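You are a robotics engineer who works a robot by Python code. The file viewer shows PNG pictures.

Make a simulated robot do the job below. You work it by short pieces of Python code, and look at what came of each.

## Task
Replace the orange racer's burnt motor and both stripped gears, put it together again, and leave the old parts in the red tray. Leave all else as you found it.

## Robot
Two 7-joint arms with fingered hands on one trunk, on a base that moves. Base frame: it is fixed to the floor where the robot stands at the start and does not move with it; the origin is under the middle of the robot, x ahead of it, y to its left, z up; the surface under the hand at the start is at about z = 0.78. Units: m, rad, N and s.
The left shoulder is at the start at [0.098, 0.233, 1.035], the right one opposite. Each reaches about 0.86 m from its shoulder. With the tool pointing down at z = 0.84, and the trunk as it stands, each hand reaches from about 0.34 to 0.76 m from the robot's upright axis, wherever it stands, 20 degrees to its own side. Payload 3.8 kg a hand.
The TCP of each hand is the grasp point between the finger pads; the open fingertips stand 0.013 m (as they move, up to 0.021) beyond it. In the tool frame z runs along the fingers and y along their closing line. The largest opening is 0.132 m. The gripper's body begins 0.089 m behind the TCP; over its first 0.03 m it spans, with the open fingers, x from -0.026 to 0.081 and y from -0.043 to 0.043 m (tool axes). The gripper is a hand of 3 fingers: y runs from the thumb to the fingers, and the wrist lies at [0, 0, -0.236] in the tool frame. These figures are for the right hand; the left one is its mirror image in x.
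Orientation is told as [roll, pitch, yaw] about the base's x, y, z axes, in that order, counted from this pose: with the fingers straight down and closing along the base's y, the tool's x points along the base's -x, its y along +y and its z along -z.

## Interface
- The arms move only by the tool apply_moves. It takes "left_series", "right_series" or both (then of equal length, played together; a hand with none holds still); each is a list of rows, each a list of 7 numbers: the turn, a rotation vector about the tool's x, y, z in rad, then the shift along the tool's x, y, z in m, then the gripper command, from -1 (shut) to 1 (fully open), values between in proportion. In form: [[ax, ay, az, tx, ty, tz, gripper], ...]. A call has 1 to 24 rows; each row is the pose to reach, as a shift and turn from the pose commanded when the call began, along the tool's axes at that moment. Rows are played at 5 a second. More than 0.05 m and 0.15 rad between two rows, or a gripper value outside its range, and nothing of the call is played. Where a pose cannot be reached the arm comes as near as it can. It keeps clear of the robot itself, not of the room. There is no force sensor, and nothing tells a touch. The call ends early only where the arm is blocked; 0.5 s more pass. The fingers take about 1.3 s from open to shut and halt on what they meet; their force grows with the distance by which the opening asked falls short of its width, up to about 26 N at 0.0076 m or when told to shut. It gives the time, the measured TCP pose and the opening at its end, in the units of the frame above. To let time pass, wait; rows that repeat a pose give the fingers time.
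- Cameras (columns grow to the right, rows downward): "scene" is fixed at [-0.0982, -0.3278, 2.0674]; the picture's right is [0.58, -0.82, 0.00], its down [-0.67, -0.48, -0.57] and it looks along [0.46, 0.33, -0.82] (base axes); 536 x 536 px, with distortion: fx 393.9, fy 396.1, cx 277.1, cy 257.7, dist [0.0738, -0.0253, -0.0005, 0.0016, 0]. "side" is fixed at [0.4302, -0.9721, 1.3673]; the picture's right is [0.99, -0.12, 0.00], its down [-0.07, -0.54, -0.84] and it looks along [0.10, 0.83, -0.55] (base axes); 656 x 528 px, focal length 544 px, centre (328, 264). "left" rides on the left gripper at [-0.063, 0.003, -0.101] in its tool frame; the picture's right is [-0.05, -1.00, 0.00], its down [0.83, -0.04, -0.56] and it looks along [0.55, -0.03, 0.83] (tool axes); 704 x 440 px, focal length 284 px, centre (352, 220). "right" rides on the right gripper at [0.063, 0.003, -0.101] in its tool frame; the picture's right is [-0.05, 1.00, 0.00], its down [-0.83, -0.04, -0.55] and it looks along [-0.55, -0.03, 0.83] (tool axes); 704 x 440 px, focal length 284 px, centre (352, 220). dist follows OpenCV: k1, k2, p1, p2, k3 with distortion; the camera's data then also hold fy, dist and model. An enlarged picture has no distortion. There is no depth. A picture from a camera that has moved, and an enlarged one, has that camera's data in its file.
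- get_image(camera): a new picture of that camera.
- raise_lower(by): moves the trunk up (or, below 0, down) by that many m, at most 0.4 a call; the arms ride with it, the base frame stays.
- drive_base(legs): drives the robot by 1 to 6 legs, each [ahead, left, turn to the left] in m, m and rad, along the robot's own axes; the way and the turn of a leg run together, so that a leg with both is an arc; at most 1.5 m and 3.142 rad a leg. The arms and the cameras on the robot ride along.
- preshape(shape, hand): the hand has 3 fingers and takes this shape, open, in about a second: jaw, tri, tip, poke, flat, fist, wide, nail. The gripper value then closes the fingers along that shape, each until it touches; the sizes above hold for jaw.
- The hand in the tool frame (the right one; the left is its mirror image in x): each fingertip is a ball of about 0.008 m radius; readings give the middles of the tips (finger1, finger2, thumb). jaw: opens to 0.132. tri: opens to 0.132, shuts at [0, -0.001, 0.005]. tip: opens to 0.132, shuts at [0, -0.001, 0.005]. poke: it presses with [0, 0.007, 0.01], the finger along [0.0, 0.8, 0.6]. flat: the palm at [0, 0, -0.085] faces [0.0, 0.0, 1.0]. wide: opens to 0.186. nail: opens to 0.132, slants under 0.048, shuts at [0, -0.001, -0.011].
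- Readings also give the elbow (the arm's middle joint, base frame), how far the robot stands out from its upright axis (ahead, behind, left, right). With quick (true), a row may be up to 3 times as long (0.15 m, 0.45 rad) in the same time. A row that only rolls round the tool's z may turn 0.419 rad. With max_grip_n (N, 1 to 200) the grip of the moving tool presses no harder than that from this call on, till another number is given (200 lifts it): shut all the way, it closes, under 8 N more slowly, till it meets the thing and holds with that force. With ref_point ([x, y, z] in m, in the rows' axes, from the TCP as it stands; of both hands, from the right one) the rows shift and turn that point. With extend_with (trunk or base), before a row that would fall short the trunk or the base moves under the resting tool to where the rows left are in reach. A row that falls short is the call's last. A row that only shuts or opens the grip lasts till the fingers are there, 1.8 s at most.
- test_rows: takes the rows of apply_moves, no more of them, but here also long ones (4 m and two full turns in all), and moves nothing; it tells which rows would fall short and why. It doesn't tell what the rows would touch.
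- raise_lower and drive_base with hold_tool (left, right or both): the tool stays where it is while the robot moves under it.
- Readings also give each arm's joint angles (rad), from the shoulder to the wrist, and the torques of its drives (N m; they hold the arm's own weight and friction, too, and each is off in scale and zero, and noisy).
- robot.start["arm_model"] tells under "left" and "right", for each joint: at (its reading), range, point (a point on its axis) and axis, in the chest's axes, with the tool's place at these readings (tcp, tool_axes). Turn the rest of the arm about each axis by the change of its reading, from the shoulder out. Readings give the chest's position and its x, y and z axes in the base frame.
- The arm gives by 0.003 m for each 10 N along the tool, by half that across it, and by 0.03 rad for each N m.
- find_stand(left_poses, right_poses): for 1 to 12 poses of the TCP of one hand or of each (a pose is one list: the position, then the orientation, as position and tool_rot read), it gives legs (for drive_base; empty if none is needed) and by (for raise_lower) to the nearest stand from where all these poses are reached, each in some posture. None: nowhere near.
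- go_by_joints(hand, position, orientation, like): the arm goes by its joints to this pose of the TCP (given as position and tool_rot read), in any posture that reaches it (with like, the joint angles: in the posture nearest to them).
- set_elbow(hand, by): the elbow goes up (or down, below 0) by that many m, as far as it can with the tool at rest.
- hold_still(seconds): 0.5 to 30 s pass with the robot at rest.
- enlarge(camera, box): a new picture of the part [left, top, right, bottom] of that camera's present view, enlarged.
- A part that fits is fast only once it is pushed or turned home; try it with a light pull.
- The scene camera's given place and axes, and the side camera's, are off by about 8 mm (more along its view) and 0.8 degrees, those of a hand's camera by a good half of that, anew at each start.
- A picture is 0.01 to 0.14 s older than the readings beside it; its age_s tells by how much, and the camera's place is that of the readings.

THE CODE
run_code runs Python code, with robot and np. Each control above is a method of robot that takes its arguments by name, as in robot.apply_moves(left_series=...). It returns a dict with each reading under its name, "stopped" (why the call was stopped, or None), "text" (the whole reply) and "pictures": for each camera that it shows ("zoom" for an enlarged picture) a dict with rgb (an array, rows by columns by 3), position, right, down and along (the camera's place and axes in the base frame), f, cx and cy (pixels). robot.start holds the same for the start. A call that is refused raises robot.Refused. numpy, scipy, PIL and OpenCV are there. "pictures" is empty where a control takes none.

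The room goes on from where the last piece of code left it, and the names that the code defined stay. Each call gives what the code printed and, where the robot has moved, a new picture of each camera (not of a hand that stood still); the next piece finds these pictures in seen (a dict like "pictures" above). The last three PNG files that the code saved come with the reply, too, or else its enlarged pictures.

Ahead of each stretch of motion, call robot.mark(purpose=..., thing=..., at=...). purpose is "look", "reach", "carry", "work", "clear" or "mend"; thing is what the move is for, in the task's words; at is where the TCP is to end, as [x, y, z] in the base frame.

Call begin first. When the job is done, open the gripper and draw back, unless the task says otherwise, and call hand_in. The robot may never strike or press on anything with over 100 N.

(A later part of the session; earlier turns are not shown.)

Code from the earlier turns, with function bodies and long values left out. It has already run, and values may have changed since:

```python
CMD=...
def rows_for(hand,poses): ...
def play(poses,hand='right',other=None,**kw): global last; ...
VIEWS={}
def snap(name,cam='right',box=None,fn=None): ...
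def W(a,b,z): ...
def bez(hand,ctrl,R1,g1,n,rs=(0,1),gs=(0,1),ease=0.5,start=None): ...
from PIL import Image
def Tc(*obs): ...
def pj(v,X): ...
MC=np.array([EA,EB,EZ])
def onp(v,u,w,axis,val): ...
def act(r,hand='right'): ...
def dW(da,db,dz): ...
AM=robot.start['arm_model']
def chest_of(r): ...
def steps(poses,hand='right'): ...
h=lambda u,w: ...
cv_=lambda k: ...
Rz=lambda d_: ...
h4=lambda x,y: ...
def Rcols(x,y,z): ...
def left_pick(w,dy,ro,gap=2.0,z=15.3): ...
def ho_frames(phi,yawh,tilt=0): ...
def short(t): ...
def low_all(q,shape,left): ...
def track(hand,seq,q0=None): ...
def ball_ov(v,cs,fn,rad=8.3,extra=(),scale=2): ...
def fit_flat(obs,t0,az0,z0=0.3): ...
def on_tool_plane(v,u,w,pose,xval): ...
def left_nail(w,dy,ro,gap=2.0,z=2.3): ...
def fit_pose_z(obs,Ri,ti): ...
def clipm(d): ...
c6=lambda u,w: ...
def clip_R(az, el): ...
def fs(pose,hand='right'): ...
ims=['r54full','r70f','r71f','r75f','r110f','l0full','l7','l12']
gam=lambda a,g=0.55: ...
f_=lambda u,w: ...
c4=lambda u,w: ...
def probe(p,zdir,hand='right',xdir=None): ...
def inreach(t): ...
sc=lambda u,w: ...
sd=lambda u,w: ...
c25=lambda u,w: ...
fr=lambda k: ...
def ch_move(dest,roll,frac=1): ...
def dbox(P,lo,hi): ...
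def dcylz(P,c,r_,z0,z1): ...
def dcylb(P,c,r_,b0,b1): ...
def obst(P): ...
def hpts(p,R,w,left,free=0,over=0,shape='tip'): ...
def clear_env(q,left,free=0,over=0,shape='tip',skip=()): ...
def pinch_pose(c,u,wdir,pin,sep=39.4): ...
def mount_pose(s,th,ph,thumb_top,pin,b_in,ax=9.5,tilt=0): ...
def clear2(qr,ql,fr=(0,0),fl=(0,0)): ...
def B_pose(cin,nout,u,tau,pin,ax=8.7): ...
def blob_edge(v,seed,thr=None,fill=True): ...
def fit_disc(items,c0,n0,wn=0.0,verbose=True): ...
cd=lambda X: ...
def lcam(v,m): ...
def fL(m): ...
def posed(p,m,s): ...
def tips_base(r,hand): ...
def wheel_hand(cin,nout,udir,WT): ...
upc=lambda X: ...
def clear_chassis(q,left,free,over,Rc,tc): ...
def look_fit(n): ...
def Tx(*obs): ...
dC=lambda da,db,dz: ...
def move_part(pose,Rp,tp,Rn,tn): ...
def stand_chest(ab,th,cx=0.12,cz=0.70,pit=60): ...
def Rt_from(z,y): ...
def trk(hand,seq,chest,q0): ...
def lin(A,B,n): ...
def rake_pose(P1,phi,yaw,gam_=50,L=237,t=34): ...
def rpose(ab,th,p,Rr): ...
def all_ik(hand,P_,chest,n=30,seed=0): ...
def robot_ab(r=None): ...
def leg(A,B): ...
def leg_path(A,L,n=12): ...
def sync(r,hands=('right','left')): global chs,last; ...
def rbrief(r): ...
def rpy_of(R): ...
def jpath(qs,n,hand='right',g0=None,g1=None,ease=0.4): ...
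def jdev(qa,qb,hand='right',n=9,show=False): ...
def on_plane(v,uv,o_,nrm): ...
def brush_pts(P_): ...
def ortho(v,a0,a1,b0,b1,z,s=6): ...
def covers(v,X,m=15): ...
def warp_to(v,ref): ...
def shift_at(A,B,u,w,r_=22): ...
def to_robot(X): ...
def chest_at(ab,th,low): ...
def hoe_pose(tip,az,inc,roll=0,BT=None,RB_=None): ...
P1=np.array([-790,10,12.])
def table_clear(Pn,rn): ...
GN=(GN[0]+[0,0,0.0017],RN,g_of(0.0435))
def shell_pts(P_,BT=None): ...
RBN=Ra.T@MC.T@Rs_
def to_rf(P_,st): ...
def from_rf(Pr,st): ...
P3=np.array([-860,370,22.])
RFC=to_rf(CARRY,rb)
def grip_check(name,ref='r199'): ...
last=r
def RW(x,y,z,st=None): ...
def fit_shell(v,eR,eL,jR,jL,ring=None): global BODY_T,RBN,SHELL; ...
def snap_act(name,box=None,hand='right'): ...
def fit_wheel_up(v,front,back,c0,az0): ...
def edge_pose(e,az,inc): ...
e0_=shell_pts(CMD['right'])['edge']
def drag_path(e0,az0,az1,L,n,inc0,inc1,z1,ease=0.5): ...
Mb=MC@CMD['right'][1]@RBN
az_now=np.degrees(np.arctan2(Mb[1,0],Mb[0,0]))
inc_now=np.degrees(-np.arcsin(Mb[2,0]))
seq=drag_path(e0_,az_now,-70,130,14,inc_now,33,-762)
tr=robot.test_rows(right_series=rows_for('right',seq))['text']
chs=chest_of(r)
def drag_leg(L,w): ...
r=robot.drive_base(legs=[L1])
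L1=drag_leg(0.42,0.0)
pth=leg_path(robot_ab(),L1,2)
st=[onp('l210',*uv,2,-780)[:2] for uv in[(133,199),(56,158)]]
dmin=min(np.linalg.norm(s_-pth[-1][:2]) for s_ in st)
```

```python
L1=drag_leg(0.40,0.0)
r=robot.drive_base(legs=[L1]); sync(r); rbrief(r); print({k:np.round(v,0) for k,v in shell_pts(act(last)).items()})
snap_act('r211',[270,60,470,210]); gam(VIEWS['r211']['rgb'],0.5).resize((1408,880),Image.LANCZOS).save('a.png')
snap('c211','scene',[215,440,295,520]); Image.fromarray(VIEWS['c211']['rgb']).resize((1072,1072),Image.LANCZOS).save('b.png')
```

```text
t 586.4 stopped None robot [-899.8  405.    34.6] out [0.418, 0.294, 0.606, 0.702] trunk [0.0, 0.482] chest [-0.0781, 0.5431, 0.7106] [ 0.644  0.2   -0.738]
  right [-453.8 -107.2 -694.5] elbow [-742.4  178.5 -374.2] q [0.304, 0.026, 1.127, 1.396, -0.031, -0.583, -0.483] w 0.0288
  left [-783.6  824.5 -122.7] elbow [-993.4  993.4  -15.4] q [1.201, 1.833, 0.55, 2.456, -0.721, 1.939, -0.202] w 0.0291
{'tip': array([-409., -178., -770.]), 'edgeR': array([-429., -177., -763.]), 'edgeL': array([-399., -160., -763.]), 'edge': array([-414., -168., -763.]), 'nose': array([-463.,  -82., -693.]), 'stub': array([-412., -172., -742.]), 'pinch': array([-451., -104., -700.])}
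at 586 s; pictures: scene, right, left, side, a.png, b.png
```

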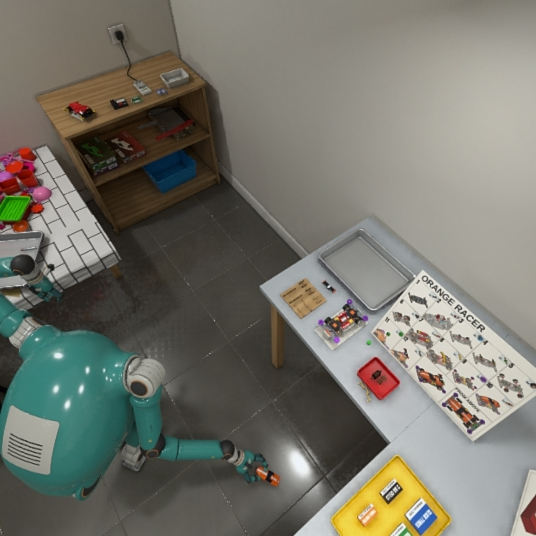

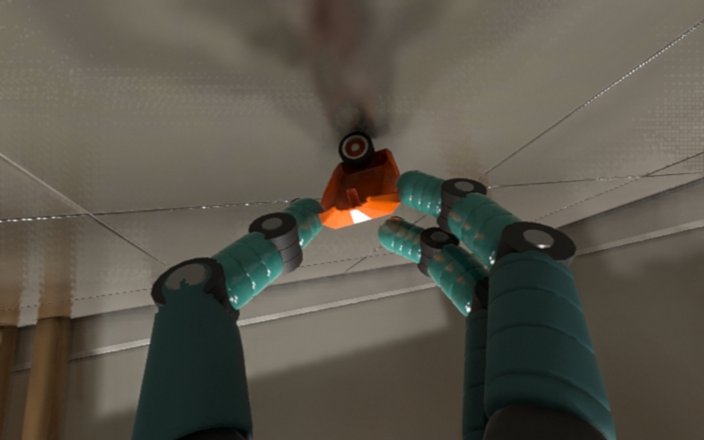

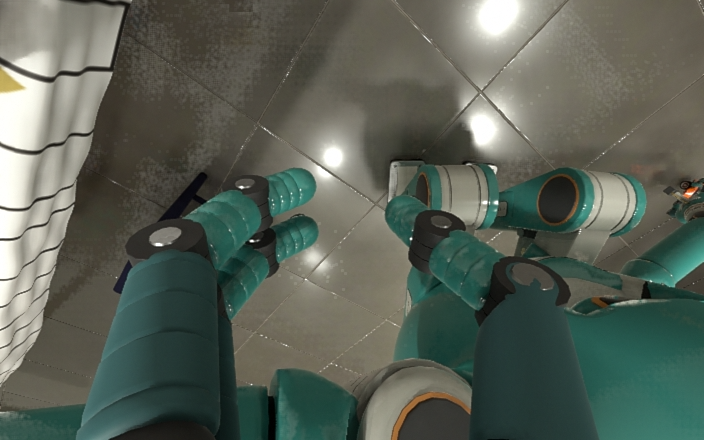

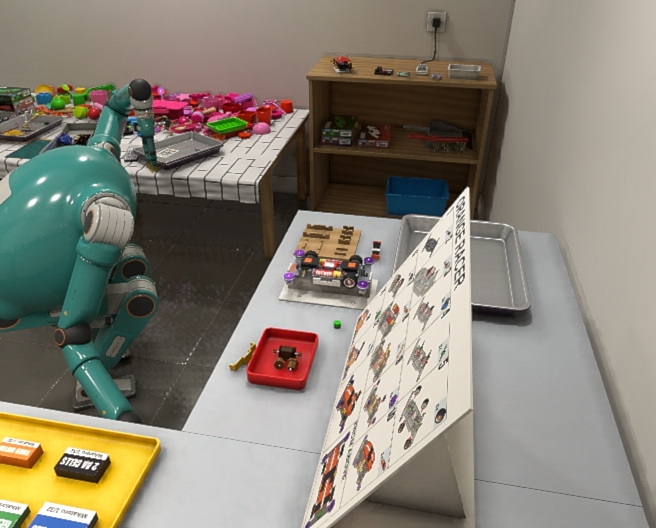

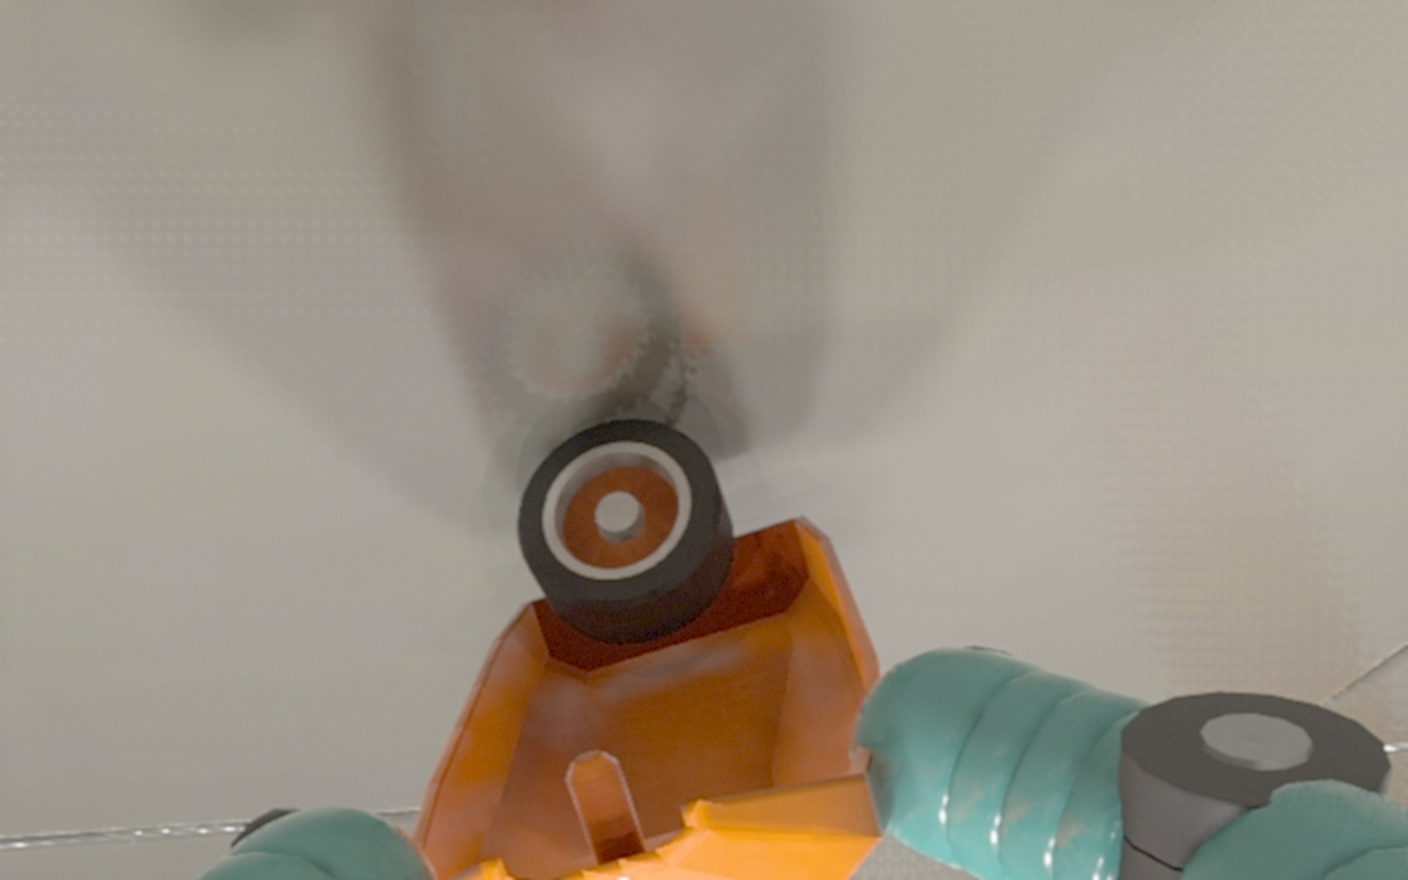

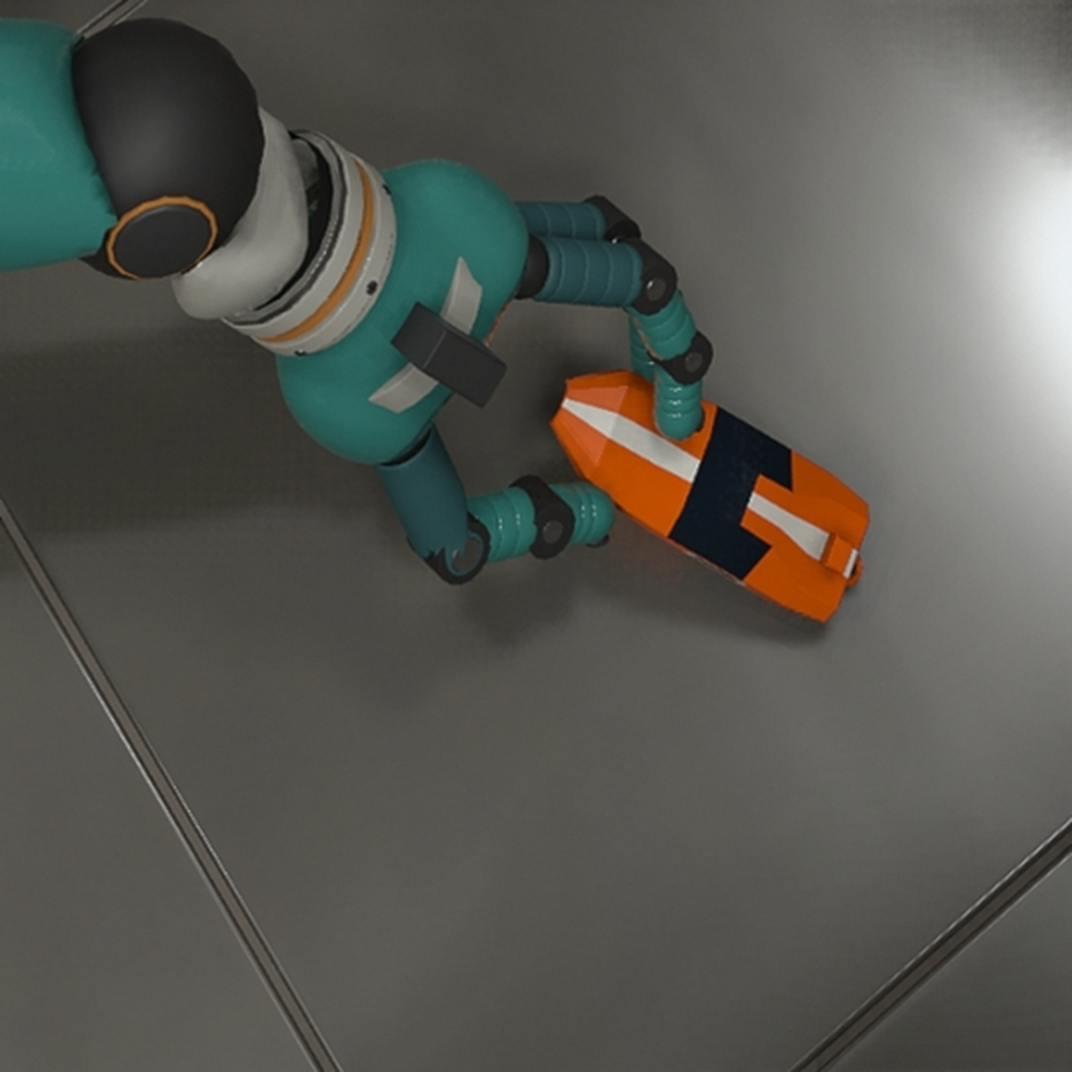

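```python
fit_shell('r211',h(530,604),h(801,517),h(426,843+120),h(878,716+120))
sp=shell_pts(act(last)); Mb=MC@act(last)[1]@RBN; az_now=np.degrees(np.arctan2(Mb[1,0],Mb[0,0])); inc_now=np.degrees(-np.arcsin(Mb[2,0])); hd=Rz(az_now)@np.array([1,0,0.]); print(az_now,inc_now,{k:np.round(v,1) for k,v in sp.items()})
hub=on_plane('r211',h(619,514),sp['edge']-hd*13.4,hd); print('hub on face plane',hub,'on z13',onp('r211',*h(619,514),2,-767))
xw=fit_wheel_up('r211',[h(*p_) for p_ in[(519,522),(720,500),(630,419),(615,600),(550,450),(690,440),(545,578),(690,570)]],[h(*p_) for p_ in[(635,641),(560,615),(712,600),(733,540)]],hub+hd*6,az_now+180)
```

```text
shell turned [-0.6  8.5  1.1] shift [ 0.5 -0.6  0. ] res [ 5. -3. -5.  2. -1.  1.  1. -0.]
-60.13552650266362 34.38281541346633 {'tip': array([-408.9, -176.9, -770.6]), 'edgeR': array([-428.7, -176.3, -763.7]), 'edgeL': array([-399.6, -159.4, -763.9]), 'edge': array([-414.2, -167.9, -763.8]), 'nose': array([-463.2,  -82.4, -693. ]), 'stub': array([-412.1, -171.1, -742.4]), 'pinch': array([-450.6, -104.2, -700.1])}
hub on face plane [-423.3 -157.7 -764.1] on z13 [-421.4 -162.1 -767. ]
wheel [-416.  -173.  -771.4] axis az 117.7 [0.7 0.4 0.3 0.9 0.8 0.5 0.3 1.  0.9 0.6 0.4 1.3]
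at 586 s; pictures: none, as the robot has not moved
```

```python
HUB=np.array([-422.5,-159.5,-765.5]); base_=tuple(CMD['right']); t0=shell_pts(base_)['tip']
def tip_at(X): return (base_[0]+dW(*(np.array(X)-t0)),base_[1],base_[2])
def zz(X,z): X=np.array(X,float); X[2]=z; return X
A1=tip_at(zz(t0+hd*3,-742)); A2=tip_at(zz(HUB-hd*14,-740)); A3=tip_at(zz(HUB-hd*8,-756.5))
seq=bez('right',[tip_at(zz(t0+hd*4,-755))[0],A1[0]],None,None,3,ease=0.2)
seq+=bez('right',[tip_at(zz(t0,-736))[0],A2[0],tip_at(zz(HUB-hd*12,-750))[0],A3[0]],None,None,7,start=seq[-1],ease=0.5)
print([np.round([(shell_pts(s_)['tip']-HUB)@hd,shell_pts(s_)['tip'][2]+780]) for s_ in seq])
tr=robot.test_rows(right_series=rows_for('right',seq))['text']; print(tr[:60]); assert 'every row is in reach' in tr
robot.mark(purpose='mend',thing='fallen wheel, tipped flat',at=[float(x) for x in A3[0]])
r=play(seq,'right'); print({k:np.round(v,1) for k,v in shell_pts(act(last)).items() if k in('tip','edge')})
snap_act('r212',[270,90,470,240]); gam(VIEWS['r212']['rgb'],0.5).resize((1408,880),Image.LANCZOS).save('a.png')
snap('l212','left',[640,150,704,230]); gam(VIEWS['l212']['rgb'],0.6).resize((1408,880),Image.LANCZOS).save('b.png')
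```

```text
[array([24., 18.]), array([25., 29.]), array([25., 38.]), array([21., 40.]), array([14., 41.]), array([ 7., 40.]), array([-1., 38.]), array([-8., 34.]), array([-10.,  28.]), array([-8., 24.])]
every row is in reach
right fingertips at the last pose, as 
t 588.6 right pos [ 0.055 -0.088  0.099] err mm [-1.   0.2 -0.6] rot err mrad [ 2. -1.  2.] w 0.0288 stopped None
{'tip': array([-427.3, -152.5, -757.2]), 'edge': array([-432.6, -143.4, -750.4])}
at 589 s; pictures: scene, right, side, a.png, b.png
```

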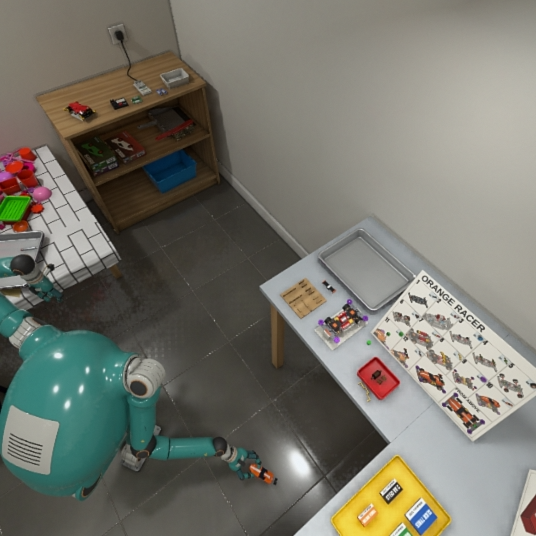

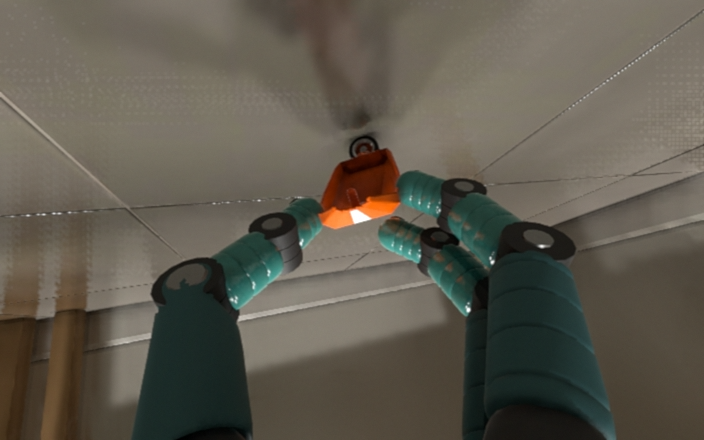

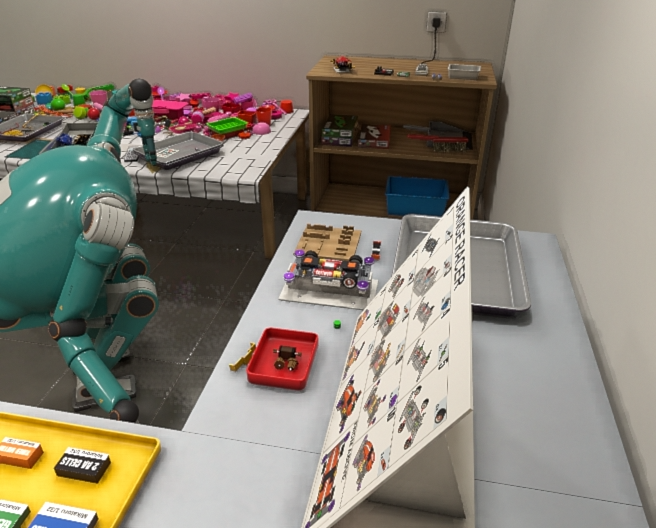

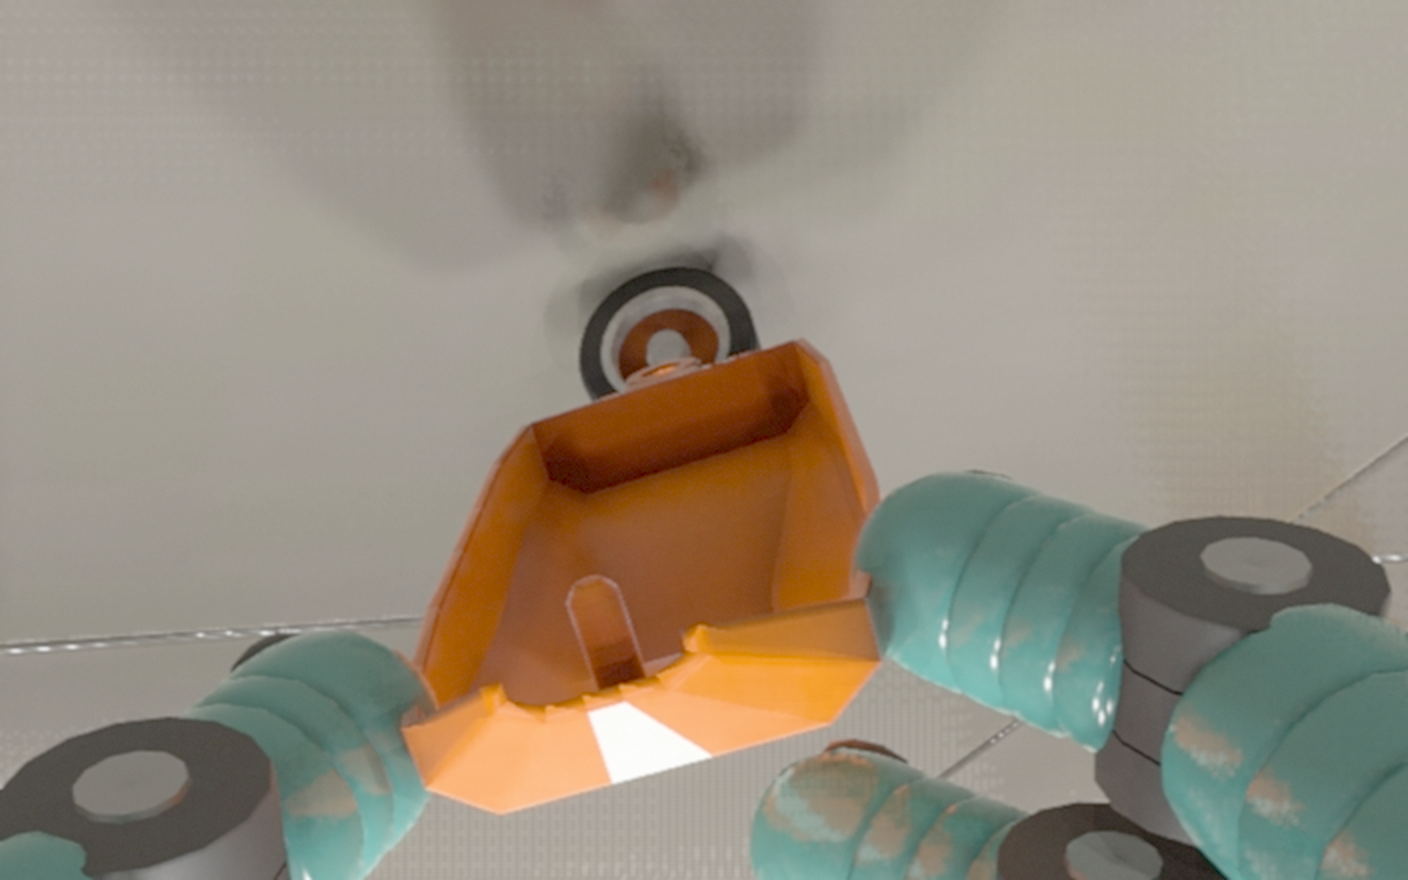

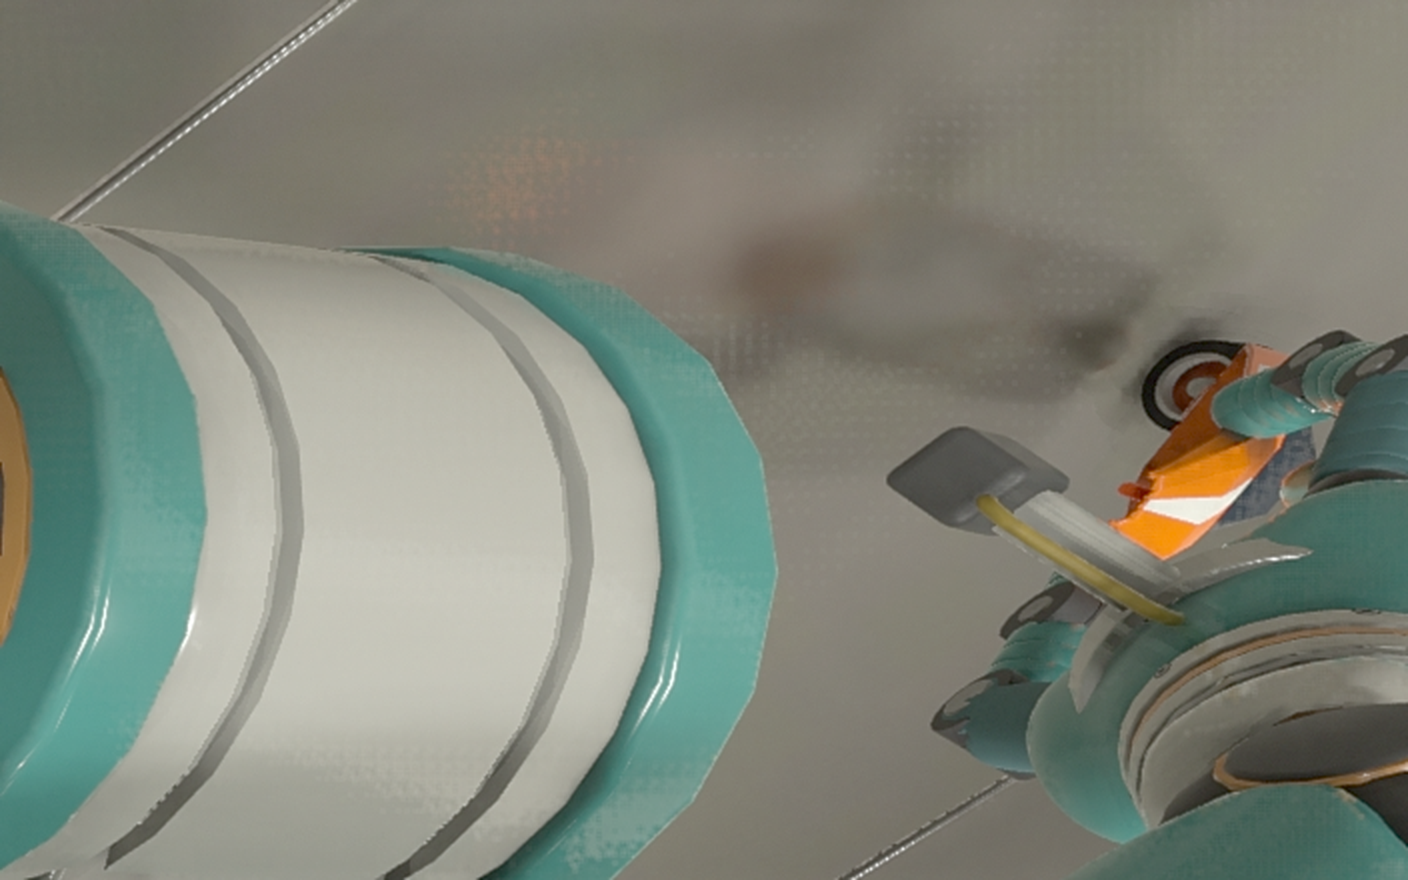

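```python
print(Tc(('r211',*h(619,514)),('r212',*h(668,350))),pj('r212',W(*HUB))[0]*2+1,pj('r212',W(*shell_pts(act(last))['tip']))[0]*2+1)
print(on_plane('r212',h(668,350),HUB,hd),onp('r212',*h(668,350),2,-767))
```

```text
(array([-414.6, -177.1, -777.1]), [0.21, 0.21]) [672.284 352.753] [668.432 376.645]
[-422.9 -159.7 -766.1] [-422.3 -161.1 -767. ]
at 589 s; pictures: none, as the robot has not moved
```

```python
A4=tip_at(zz(HUB+hd*1,-756.3)); A5=tip_at(zz(HUB+hd*17,-753.0))
seq=bez('right',[A4[0]],None,None,2,ease=0)+bez('right',[A5[0]],None,None,6,start=A4,ease=0.2)
r=play(seq,'right'); print({k:np.round(v,1) for k,v in shell_pts(act(last)).items() if k in('tip','edge')})
snap_act('r213',[270,90,470,240]); gam(VIEWS['r213']['rgb'],0.5).resize((1408,880),Image.LANCZOS).save('a.png')
snap('c213','scene',[235,450,305,520]); Image.fromarray(VIEWS['c213']['rgb']).resize((1072,1072),Image.LANCZOS).save('b.png')
```

```text
t 590.5 right pos [ 0.06  -0.112  0.103] err mm [-1.2  0.5 -0.2] rot err mrad [ 2. -1.  2.] w 0.0288 stopped None
{'tip': array([-415.2, -173.9, -753.3]), 'edge': array([-420.5, -164.8, -746.5])}
at 591 s; pictures: scene, right, side, a.png, b.png
```

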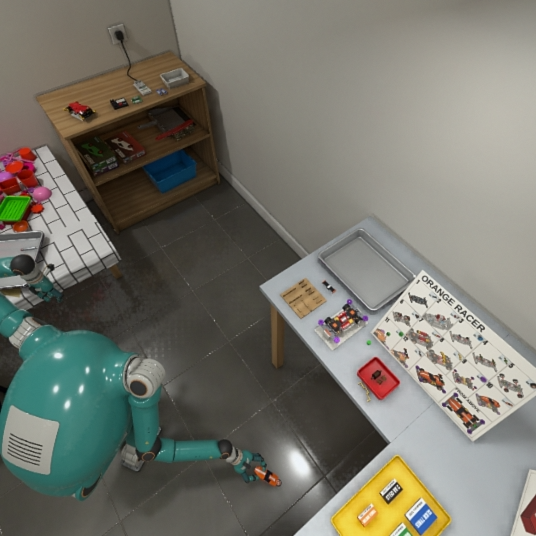

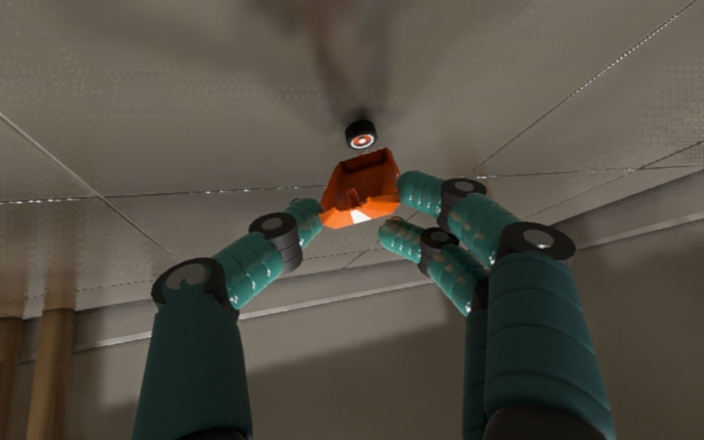

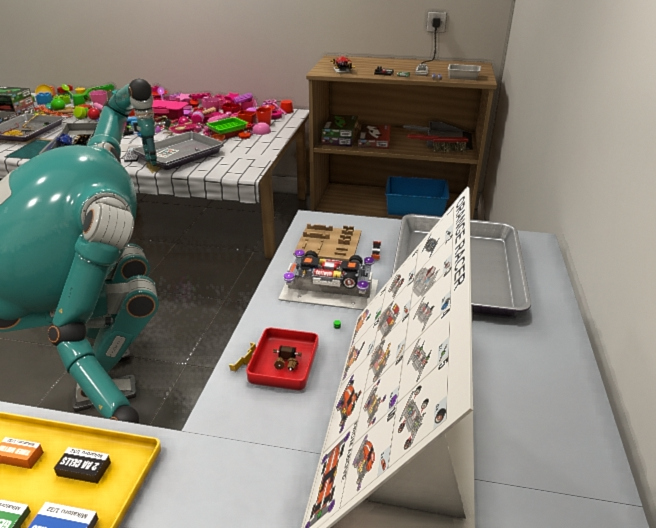

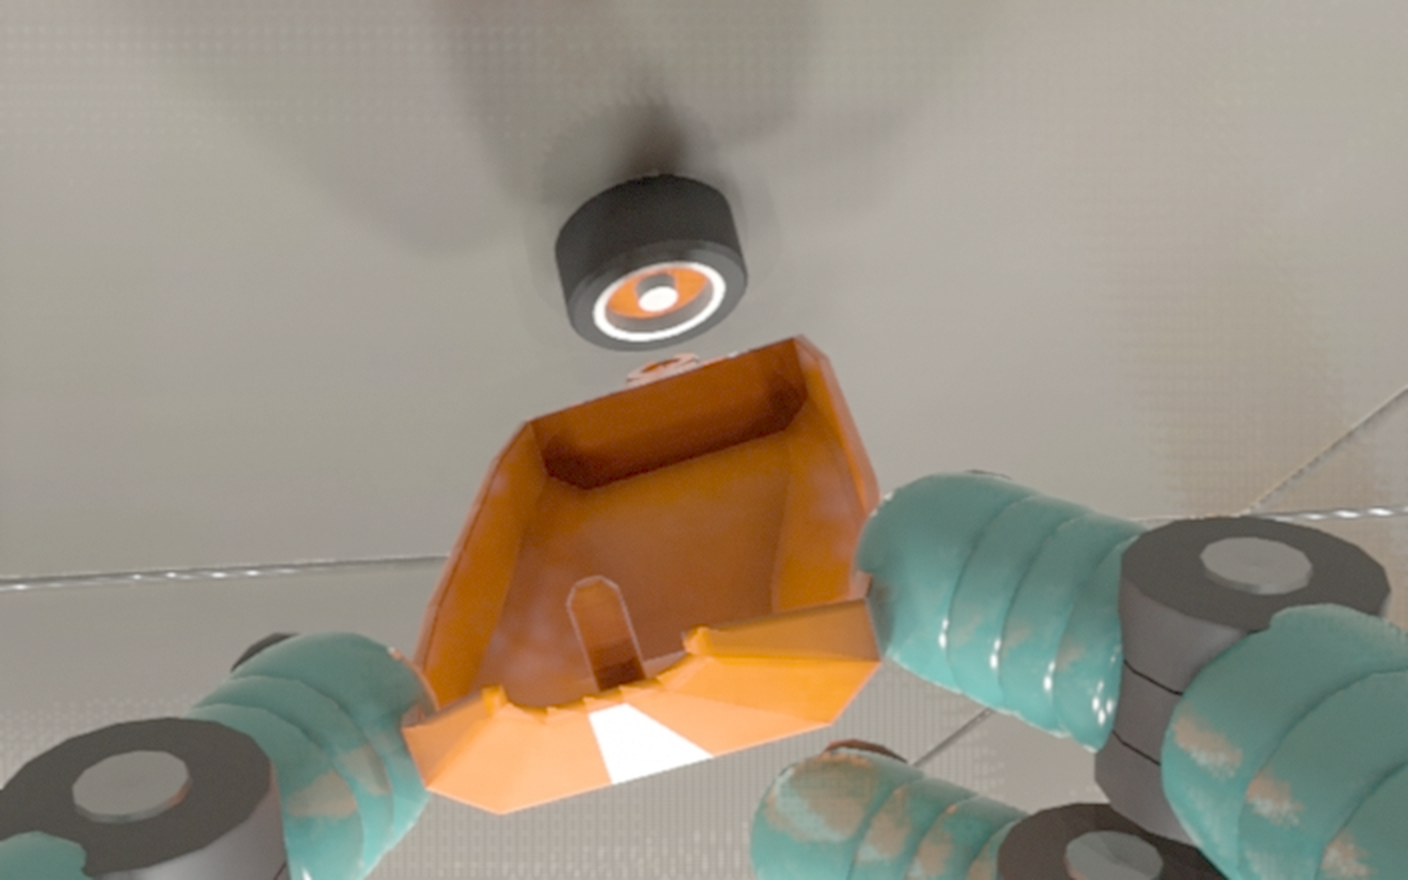

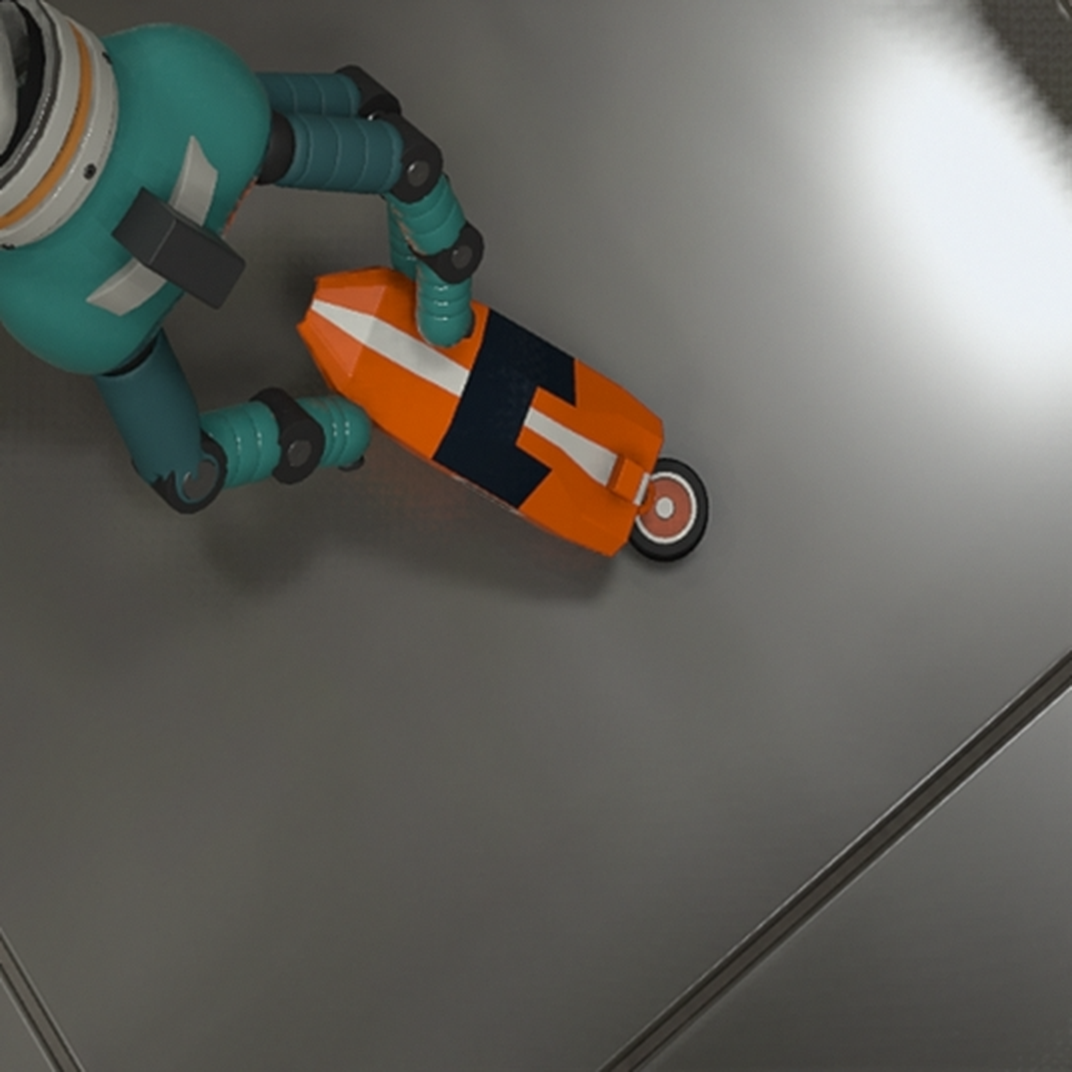

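```python
print(robot_ab())
print(CMD)
```

```text
[-899.987  405.203   34.608]
{'right': [array([ 0.062, -0.112,  0.103]), array([[ 0.087,  0.985,  0.146],
       [ 0.777,  0.025, -0.629],
       [-0.623,  0.168, -0.764]]), np.float64(-0.5909090909090909)], 'left': [array([0.031, 0.871, 0.657]), array([[-0.955, -0.296, -0.003],
       [-0.296,  0.955, -0.001],
       [ 0.003,  0.   , -1.   ]]), np.float64(-0.5454545454545454)]}
at 591 s; pictures: none, as the robot has not moved
```

```python
print(last.keys())
rbrief(last)
```

```text
dict_keys(['stopped', 'text', 't', 'left_position', 'left_tool_rot', 'left_grip_width', 'left_shape', 'left_fingertips', 'left_joint angles', 'left_joint torques', 'left_elbow', 'right_position', 'right_tool_rot', 'right_grip_width', 'right_shape', 'right_fingertips', 'right_joint angles', 'right_joint torques', 'right_elbow', "right joints allow a turn about the tool's z of", 'trunk travel left (down, up)', 'robot x, y, heading', 'stands out', 'chest position', 'chest axes', 'pictures'])
t 590.5 stopped None robot [-900.   405.2   34.6] out [0.418, 0.294, 0.606, 0.697] trunk [0.0, 0.482] chest [-0.0781, 0.5434, 0.7105] [ 0.644  0.2   -0.738]
  right [-460.3 -104.4 -677.1] elbow [-760.   178.2 -367.1] q [0.26, -0.002, 1.105, 1.489, -0.012, -0.634, -0.473] w 0.0288
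  left [-783.7  824.8 -122.8] elbow [-992.5  999.9  -15.2] q [1.201, 1.833, 0.55, 2.456, -0.721, 1.939, -0.202] w 0.0291
at 591 s; pictures: none, as the robot has not moved
```

```python
from PIL import Image
ims=[robot.get_image(c)['pictures'][c]['rgb'] for c in ('scene','side','right','left')]
Hh=max(i.shape[0] for i in ims[:2])
top=np.zeros((Hh,1408,3),np.uint8); top[:536,:536]=ims[0]; top[:528,560:560+656]=ims[1]
bot=np.hstack([ims[2],ims[3]])
Image.fromarray(np.vstack([top,bot])).save('now.png')
```

```text
Traceback (most recent call last):
  File "code473", line 2, in <module>
    ims=[robot.get_image(c)['pictures'][c]['rgb'] for c in ('scene','side','right','left')]
         ~~~~~~~~~~~~~~~^^^
TypeError: Robot.__getattr__.<locals>.call() takes 0 positional arguments but 1 was given
at 591 s; pictures: none, as the robot has not moved
```

```python
from PIL import Image
def overview(fn='now.png'):
    ims=[robot.get_image(camera=c)['pictures'][c]['rgb'] for c in ('scene','side','right','left')]
    top=np.zeros((536,1408,3),np.uint8); top[:536,:536]=ims[0]; top[:528,560:560+656]=ims[1]
    bot=np.hstack([ims[2],ims[3]])
    Image.fromarray(np.vstack([top,bot])).save(fn)
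overview()
```

```text
at 591 s; pictures: now.png
```

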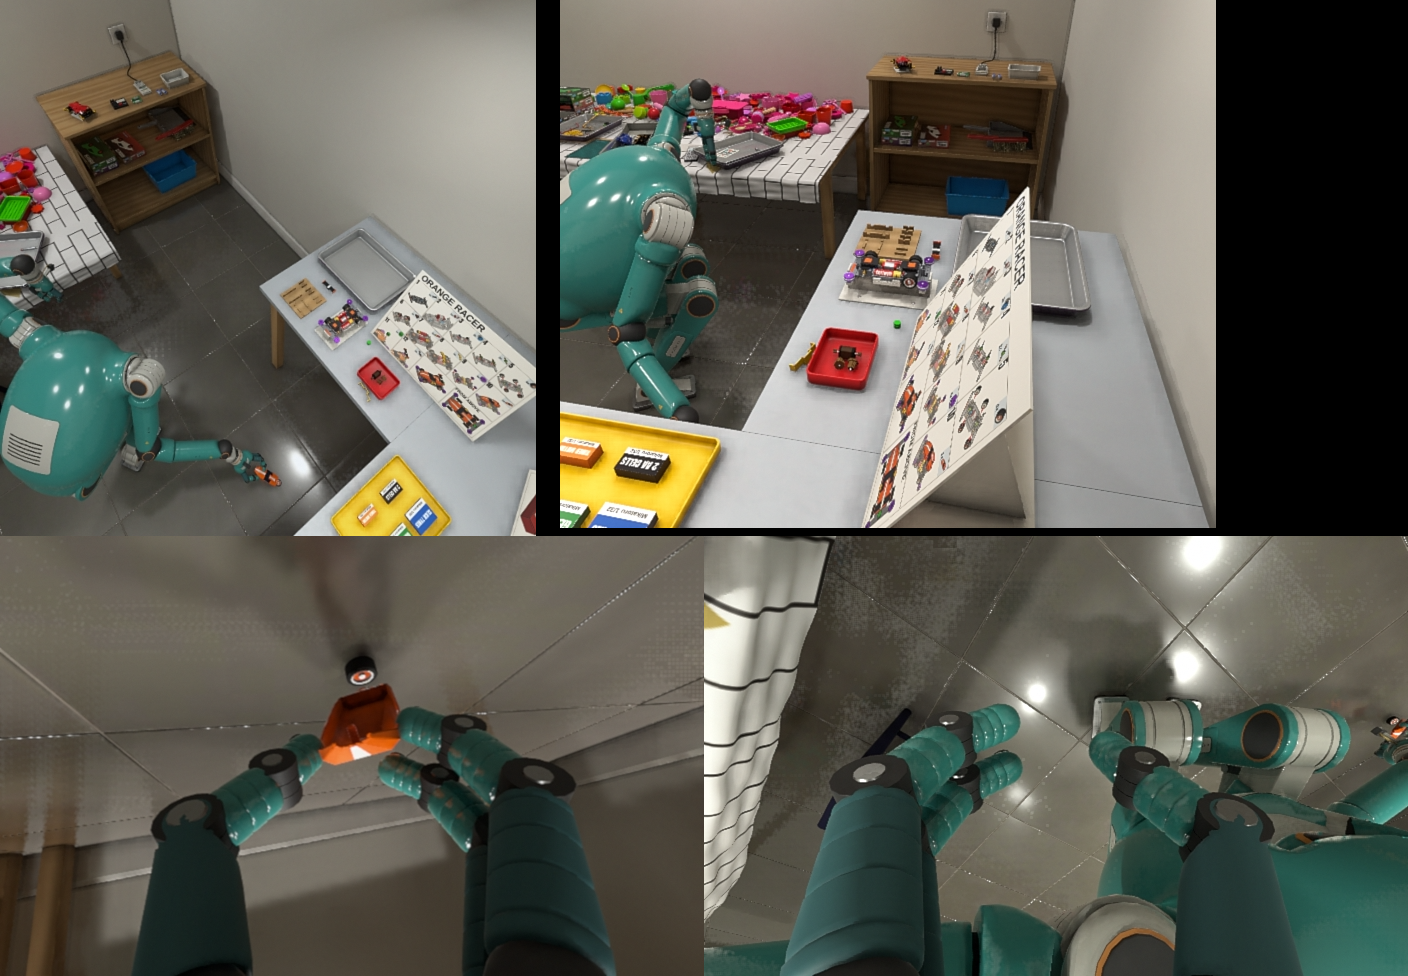

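```python
st=robot_ab(); WH=np.array([-408.,-184.,-780])
print('RFC',RFC); print('GN',GN); print('P1',P1,'P3',P3)
prf,Rrf=to_rf(CMD['right'],st); print('right rf',np.round(prf,3),np.round(Rrf,2))
plf,Rlf=to_rf(CMD['left'],st); print('left rf',np.round(plf,3),np.round(Rlf,2))
hd_=-50; S1=np.r_[WH[:2]-Rz(hd_)[:2,:2]@[470,110],hd_]; print('S1',S1, leg(st,S1))
qr=np.array(last['right_joint angles']); ql=np.array(last['left_joint angles'])
for yaw in (50,65,80):
  for pos in ((0.40,-0.40,0.22),(0.43,-0.42,0.24),(0.36,-0.45,0.22)):
    Pr=rpose(st[:2],st[2],pos,Rz(yaw)@Rrf)
    sq=bez('right',[CMD['right'][0]+[0,0,0.13],RW(300,-600,240),Pr[0]],Pr[1],None,24,rs=(0.1,1))
    o=trk('right',sq,chs,qr); print(yaw,pos,np.round(o[0],2),o[1:3],'elbow rf',np.round(to_rf((W(*o[4]),np.eye(3)),st)[0],2))
for yaw in (-60,-30,0,30):
    Pl=rpose(st[:2],st[2],(0.47,0.11,0.13),Rz(yaw)@Rlf); Pl2=rpose(st[:2],st[2],(0.47,0.11,0.013),Rz(yaw)@Rlf)
    sq=bez('left',[RW(470,250,450),Pl[0]],Pl[1],None,24)
    o=trk('left',sq,chs,ql); o2=trk('left',lin(Pl+(0,),Pl2+(0,),4),chs,o[0]); print('L',yaw,np.round(o[0],2),o[1:3],np.round(o2[0],2),o2[1:3],'elbow rf',np.round(to_rf((W(*o2[4]),np.eye(3)),st)[0],2))
```

```text
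RFC (array([ 0.56 , -0.488,  0.962]), array([[-0.473,  0.545,  0.693],
       [ 0.495,  0.815, -0.303],
       [-0.729,  0.199, -0.654]]))
GN (array([ 0.352, -0.448,  0.797]), array([[-0.351,  0.393,  0.85 ],
       [ 0.355,  0.896, -0.268],
       [-0.866,  0.208, -0.454]]), -0.34090909090909094)
P1 [-790.   10.   12.] P3 [-860.  370.   22.]
right rf [ 0.074 -0.67   0.103] [[ 0.31  0.95 -0.05]
 [ 0.72 -0.27 -0.64]
 [-0.62  0.17 -0.76]]
left rf [0.334 0.279 0.657] [[-1. -0. -0.]
 [-0.  1. -0.]
 [ 0.  0. -1.]]
S1 [-794.375  105.334  -50.   ] [0.15886289024717073, -0.31047604073127805, -1.4766964508517448]
50 (0.4, -0.4, 0.22) [ 0.3  -0.15  0.36  2.23 -0.33 -1.03 -0.77] (0.25, 0.0) elbow rf [ 0.01 -0.2   0.41]
50 (0.43, -0.42, 0.24) [ 0.41 -0.09  0.44  2.24 -0.27 -1.14 -0.83] (0.27, 0.0) elbow rf [ 0.04 -0.22  0.39]
50 (0.36, -0.45, 0.22) [ 0.2  -0.11  0.49  2.24 -0.11 -0.95 -0.86] (0.28, 0.0) elbow rf [-0.02 -0.22  0.42]
65 (0.4, -0.4, 0.22) [ 0.19 -0.01  0.36  2.24 -0.04 -0.93 -0.98] (0.27, 0.0) elbow rf [-0.02 -0.25  0.42]
65 (0.43, -0.42, 0.24) [ 0.28  0.08  0.41  2.24  0.01 -1.05 -0.96] (0.27, 0.0) elbow rf [ 0.01 -0.28  0.4 ]
65 (0.36, -0.45, 0.22) [ 0.06  0.09  0.44  2.21  0.15 -0.83 -0.99] (0.3, 0.0) elbow rf [-0.06 -0.29  0.45]
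80 (0.4, -0.4, 0.22) [ 0.09  0.22  0.32  2.21  0.23 -0.82 -1.1 ] (0.3, 0.0) elbow rf [-0.04 -0.32  0.44]
80 (0.43, -0.42, 0.24) [ 0.16  0.31  0.38  2.21  0.29 -0.92 -1.08] (0.29, 0.0) elbow rf [-0.01 -0.35  0.44]
80 (0.36, -0.45, 0.22) [-0.06  0.34  0.38  2.15  0.4  -0.67 -1.11] (0.35, 0.0) elbow rf [-0.07 -0.36  0.49]
L -60 [-1.15  2.57  1.11  1.9  -2.18  0.51 -1.1 ] (0.0, 104.9) [-1.15  2.57  0.97  1.83 -2.31  0.32 -1.01] (0.0, 195.9) elbow rf [0.39 0.44 0.66]
L -30 [-1.15  2.57  1.11  1.9  -2.18  0.51 -0.58] (0.0, 104.9) [-1.15  2.57  0.97  1.82 -2.31  0.32 -0.48] (0.0, 195.9) elbow rf [0.39 0.44 0.66]
L 0 [-1.15  2.57  1.11  1.9  -2.18  0.51 -0.05] (0.0, 104.8) [-1.15  2.57  0.97  1.82 -2.31  0.32  0.04] (0.0, 195.9) elbow rf [0.39 0.44 0.66]
L 30 [-1.15  2.57  1.11  1.9  -2.18  0.51  0.47] (0.0, 104.7) [-1.15  2.57  0.97  1.82 -2.31  0.32  0.56] (0.0, 195.8) elbow rf [0.39 0.44 0.66]
at 591 s; pictures: none, as the robot has not moved
```

```python
print(np.array(AM['left']['range']).T)
for yaw in (-40,0,30):
    Pl=rpose(st[:2],st[2],(0.47,0.11,0.13),Rz(yaw)@Rlf)
    sols=all_ik('left',Pl,chs,24)
    for o in sols:
        print(yaw,np.round(o[0],2),o[1],'elb',np.round(to_rf((W(*o[4]),np.eye(3)),st)[0],2),'dev',jdev(ql,o[0],'left')[0])
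```

```text
[[-1.152 -0.401 -2.566  0.035 -2.862 -2.007 -3.002]
 [ 2.967  2.566  2.566  2.513  2.862  2.007  3.002]]
-40 [ 0.86 -0.11  0.03  1.65 -0.21 -1.65  1.05] 0.29 elb [0.18 0.17 0.37] dev 490
-40 [ 0.86 -0.15  0.08  1.65 -0.25 -1.64  1.  ] 0.22 elb [0.18 0.16 0.38] dev 493
-40 [ 0.86 -0.15  0.08  1.65 -0.25 -1.64  1.  ] 0.22 elb [0.18 0.16 0.38] dev 493
-40 [ 1.11  0.61 -0.77  1.66  0.54 -1.5   1.86] 0.51 elb [0.3  0.35 0.41] dev 440
-40 [ 1.13  0.63 -0.81  1.66  0.57 -1.48  1.89] 0.52 elb [0.3  0.35 0.42] dev 438
-40 [ 2.15  0.64 -2.32  1.66  1.09 -0.61  2.73] 0.24 elb [0.49 0.27 0.62] dev 387
-40 [ 2.15  0.64 -2.32  1.66  1.09 -0.61  2.73] 0.25 elb [0.49 0.27 0.62] dev 387
-40 [ 0.88 -0.29  0.23  1.65  2.76  1.59 -2.28] 0.09 elb [0.17 0.12 0.39] dev 489
-40 [ 0.88 -0.29  0.23  1.65  2.76  1.59 -2.28] 0.04 elb [0.17 0.12 0.39] dev 489
-40 [ 1.1   0.59 -0.74  1.66 -2.62  1.51 -1.3 ] 0.11 elb [0.29 0.34 0.41] dev 146
-40 [ 1.1   0.59 -0.75  1.66 -2.61  1.51 -1.3 ] 0.21 elb [0.29 0.34 0.41] dev 146
-40 [ 1.1   0.59 -0.74  1.66 -2.62  1.51 -1.3 ] 0.18 elb [0.29 0.34 0.41] dev 146
-40 [ 1.14  0.64 -0.82  1.66 -2.56  1.47 -1.24] 0.3 elb [0.3  0.35 0.42] dev 142
-40 [ 1.69  0.83 -1.63  1.68 -2.21  1.06 -0.79] 0.65 elb [0.42 0.36 0.53] dev 120
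-40 [ 1.77  0.82 -1.75  1.68 -2.18  0.99 -0.73] 0.69 elb [0.44 0.35 0.55] dev 120
0 [ 0.86 -0.15  0.08  1.65 -0.25 -1.64  1.7 ] 0.23 elb [0.18 0.16 0.38] dev 493
0 [ 1.29  0.75 -1.06  1.67  0.72 -1.35  2.76] 0.14 elb [0.35 0.37 0.45] dev 425
0 [ 2.18  0.61 -2.37  1.66  1.1  -0.57 -2.82] 0.0 elb [0.49 0.26 0.62] dev 387
0 [ 2.18  0.61 -2.37  1.66  1.1  -0.57 -2.82] 0.08 elb [0.49 0.26 0.62] dev 387
0 [ 2.18  0.61 -2.37  1.66  1.1  -0.57 -2.82] 0.03 elb [0.49 0.26 0.62] dev 387
0 [ 0.88 -0.29  0.23  1.65  2.76  1.59 -1.58] 0.02 elb [0.17 0.12 0.39] dev 489
0 [ 0.88 -0.29  0.23  1.65  2.76  1.59 -1.58] 0.07 elb [0.17 0.12 0.39] dev 489
0 [ 0.88 -0.29  0.23  1.65  2.76  1.59 -1.58] 0.1 elb [0.17 0.12 0.39] dev 489
0 [ 1.09  0.59 -0.74  1.66 -2.62  1.51 -0.61] 0.08 elb [0.29 0.34 0.41] dev 147
0 [ 1.1   0.59 -0.74  1.66 -2.61  1.51 -0.6 ] 0.23 elb [0.29 0.34 0.41] dev 146
0 [ 1.09  0.59 -0.74  1.66 -2.62  1.51 -0.61] 0.16 elb [0.29 0.34 0.41] dev 146
0 [ 1.16  0.65 -0.85  1.67 -2.55  1.46 -0.53] 0.32 elb [0.31 0.35 0.42] dev 142
0 [ 1.28  0.74 -1.04  1.67 -2.44  1.37 -0.4 ] 0.42 elb [0.34 0.37 0.45] dev 134
0 [ 1.74  0.83 -1.71  1.68 -2.19  1.01 -0.05] 0.67 elb [0.43 0.35 0.54] dev 120
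0 [ 1.99  0.75 -2.06  1.67 -2.1   0.79  0.13] 0.5 elb [0.47 0.31 0.59] dev 127
30 [ 0.86 -0.15  0.08  1.65 -0.25 -1.64  2.22] 0.21 elb [0.18 0.16 0.38] dev 493
30 [ 1.6   0.83 -1.51  1.68  0.89 -1.12 -2.76] 0.06 elb [0.41 0.36 0.51] dev 407
30 [ 1.61  0.83 -1.52  1.68  0.89 -1.11 -2.76] 0.11 elb [0.41 0.36 0.51] dev 407
30 [ 1.61  0.83 -1.53  1.68  0.9  -1.11 -2.76] 0.19 elb [0.41 0.36 0.52] dev 406
30 [ 0.88 -0.29  0.23  1.65  2.76  1.59 -1.06] 0.03 elb [0.17 0.12 0.39] dev 489
30 [ 0.88 -0.29  0.23  1.65  2.76  1.59 -1.06] 0.06 elb [0.17 0.12 0.39] dev 489
30 [ 0.88 -0.29  0.23  1.65  2.76  1.59 -1.06] 0.11 elb [0.17 0.12 0.39] dev 489
30 [ 1.09  0.59 -0.74  1.66 -2.61  1.51 -0.08] 0.21 elb [0.29 0.34 0.41] dev 146
30 [ 1.09  0.59 -0.74  1.66 -2.62  1.51 -0.09] 0.14 elb [0.29 0.34 0.41] dev 146
30 [ 1.1   0.59 -0.75  1.66 -2.61  1.51 -0.08] 0.25 elb [0.29 0.34 0.41] dev 146
30 [ 1.23  0.71 -0.97  1.67 -2.47  1.4   0.08] 0.39 elb [0.33 0.36 0.44] dev 137
30 [ 1.69  0.83 -1.63  1.68 -2.21  1.05  0.44] 0.65 elb [0.42 0.36 0.53] dev 120
30 [ 1.93  0.78 -1.98  1.67 -2.12  0.84  0.61] 0.58 elb [0.46 0.32 0.58] dev 124
at 591 s; pictures: none, as the robot has not moved
```

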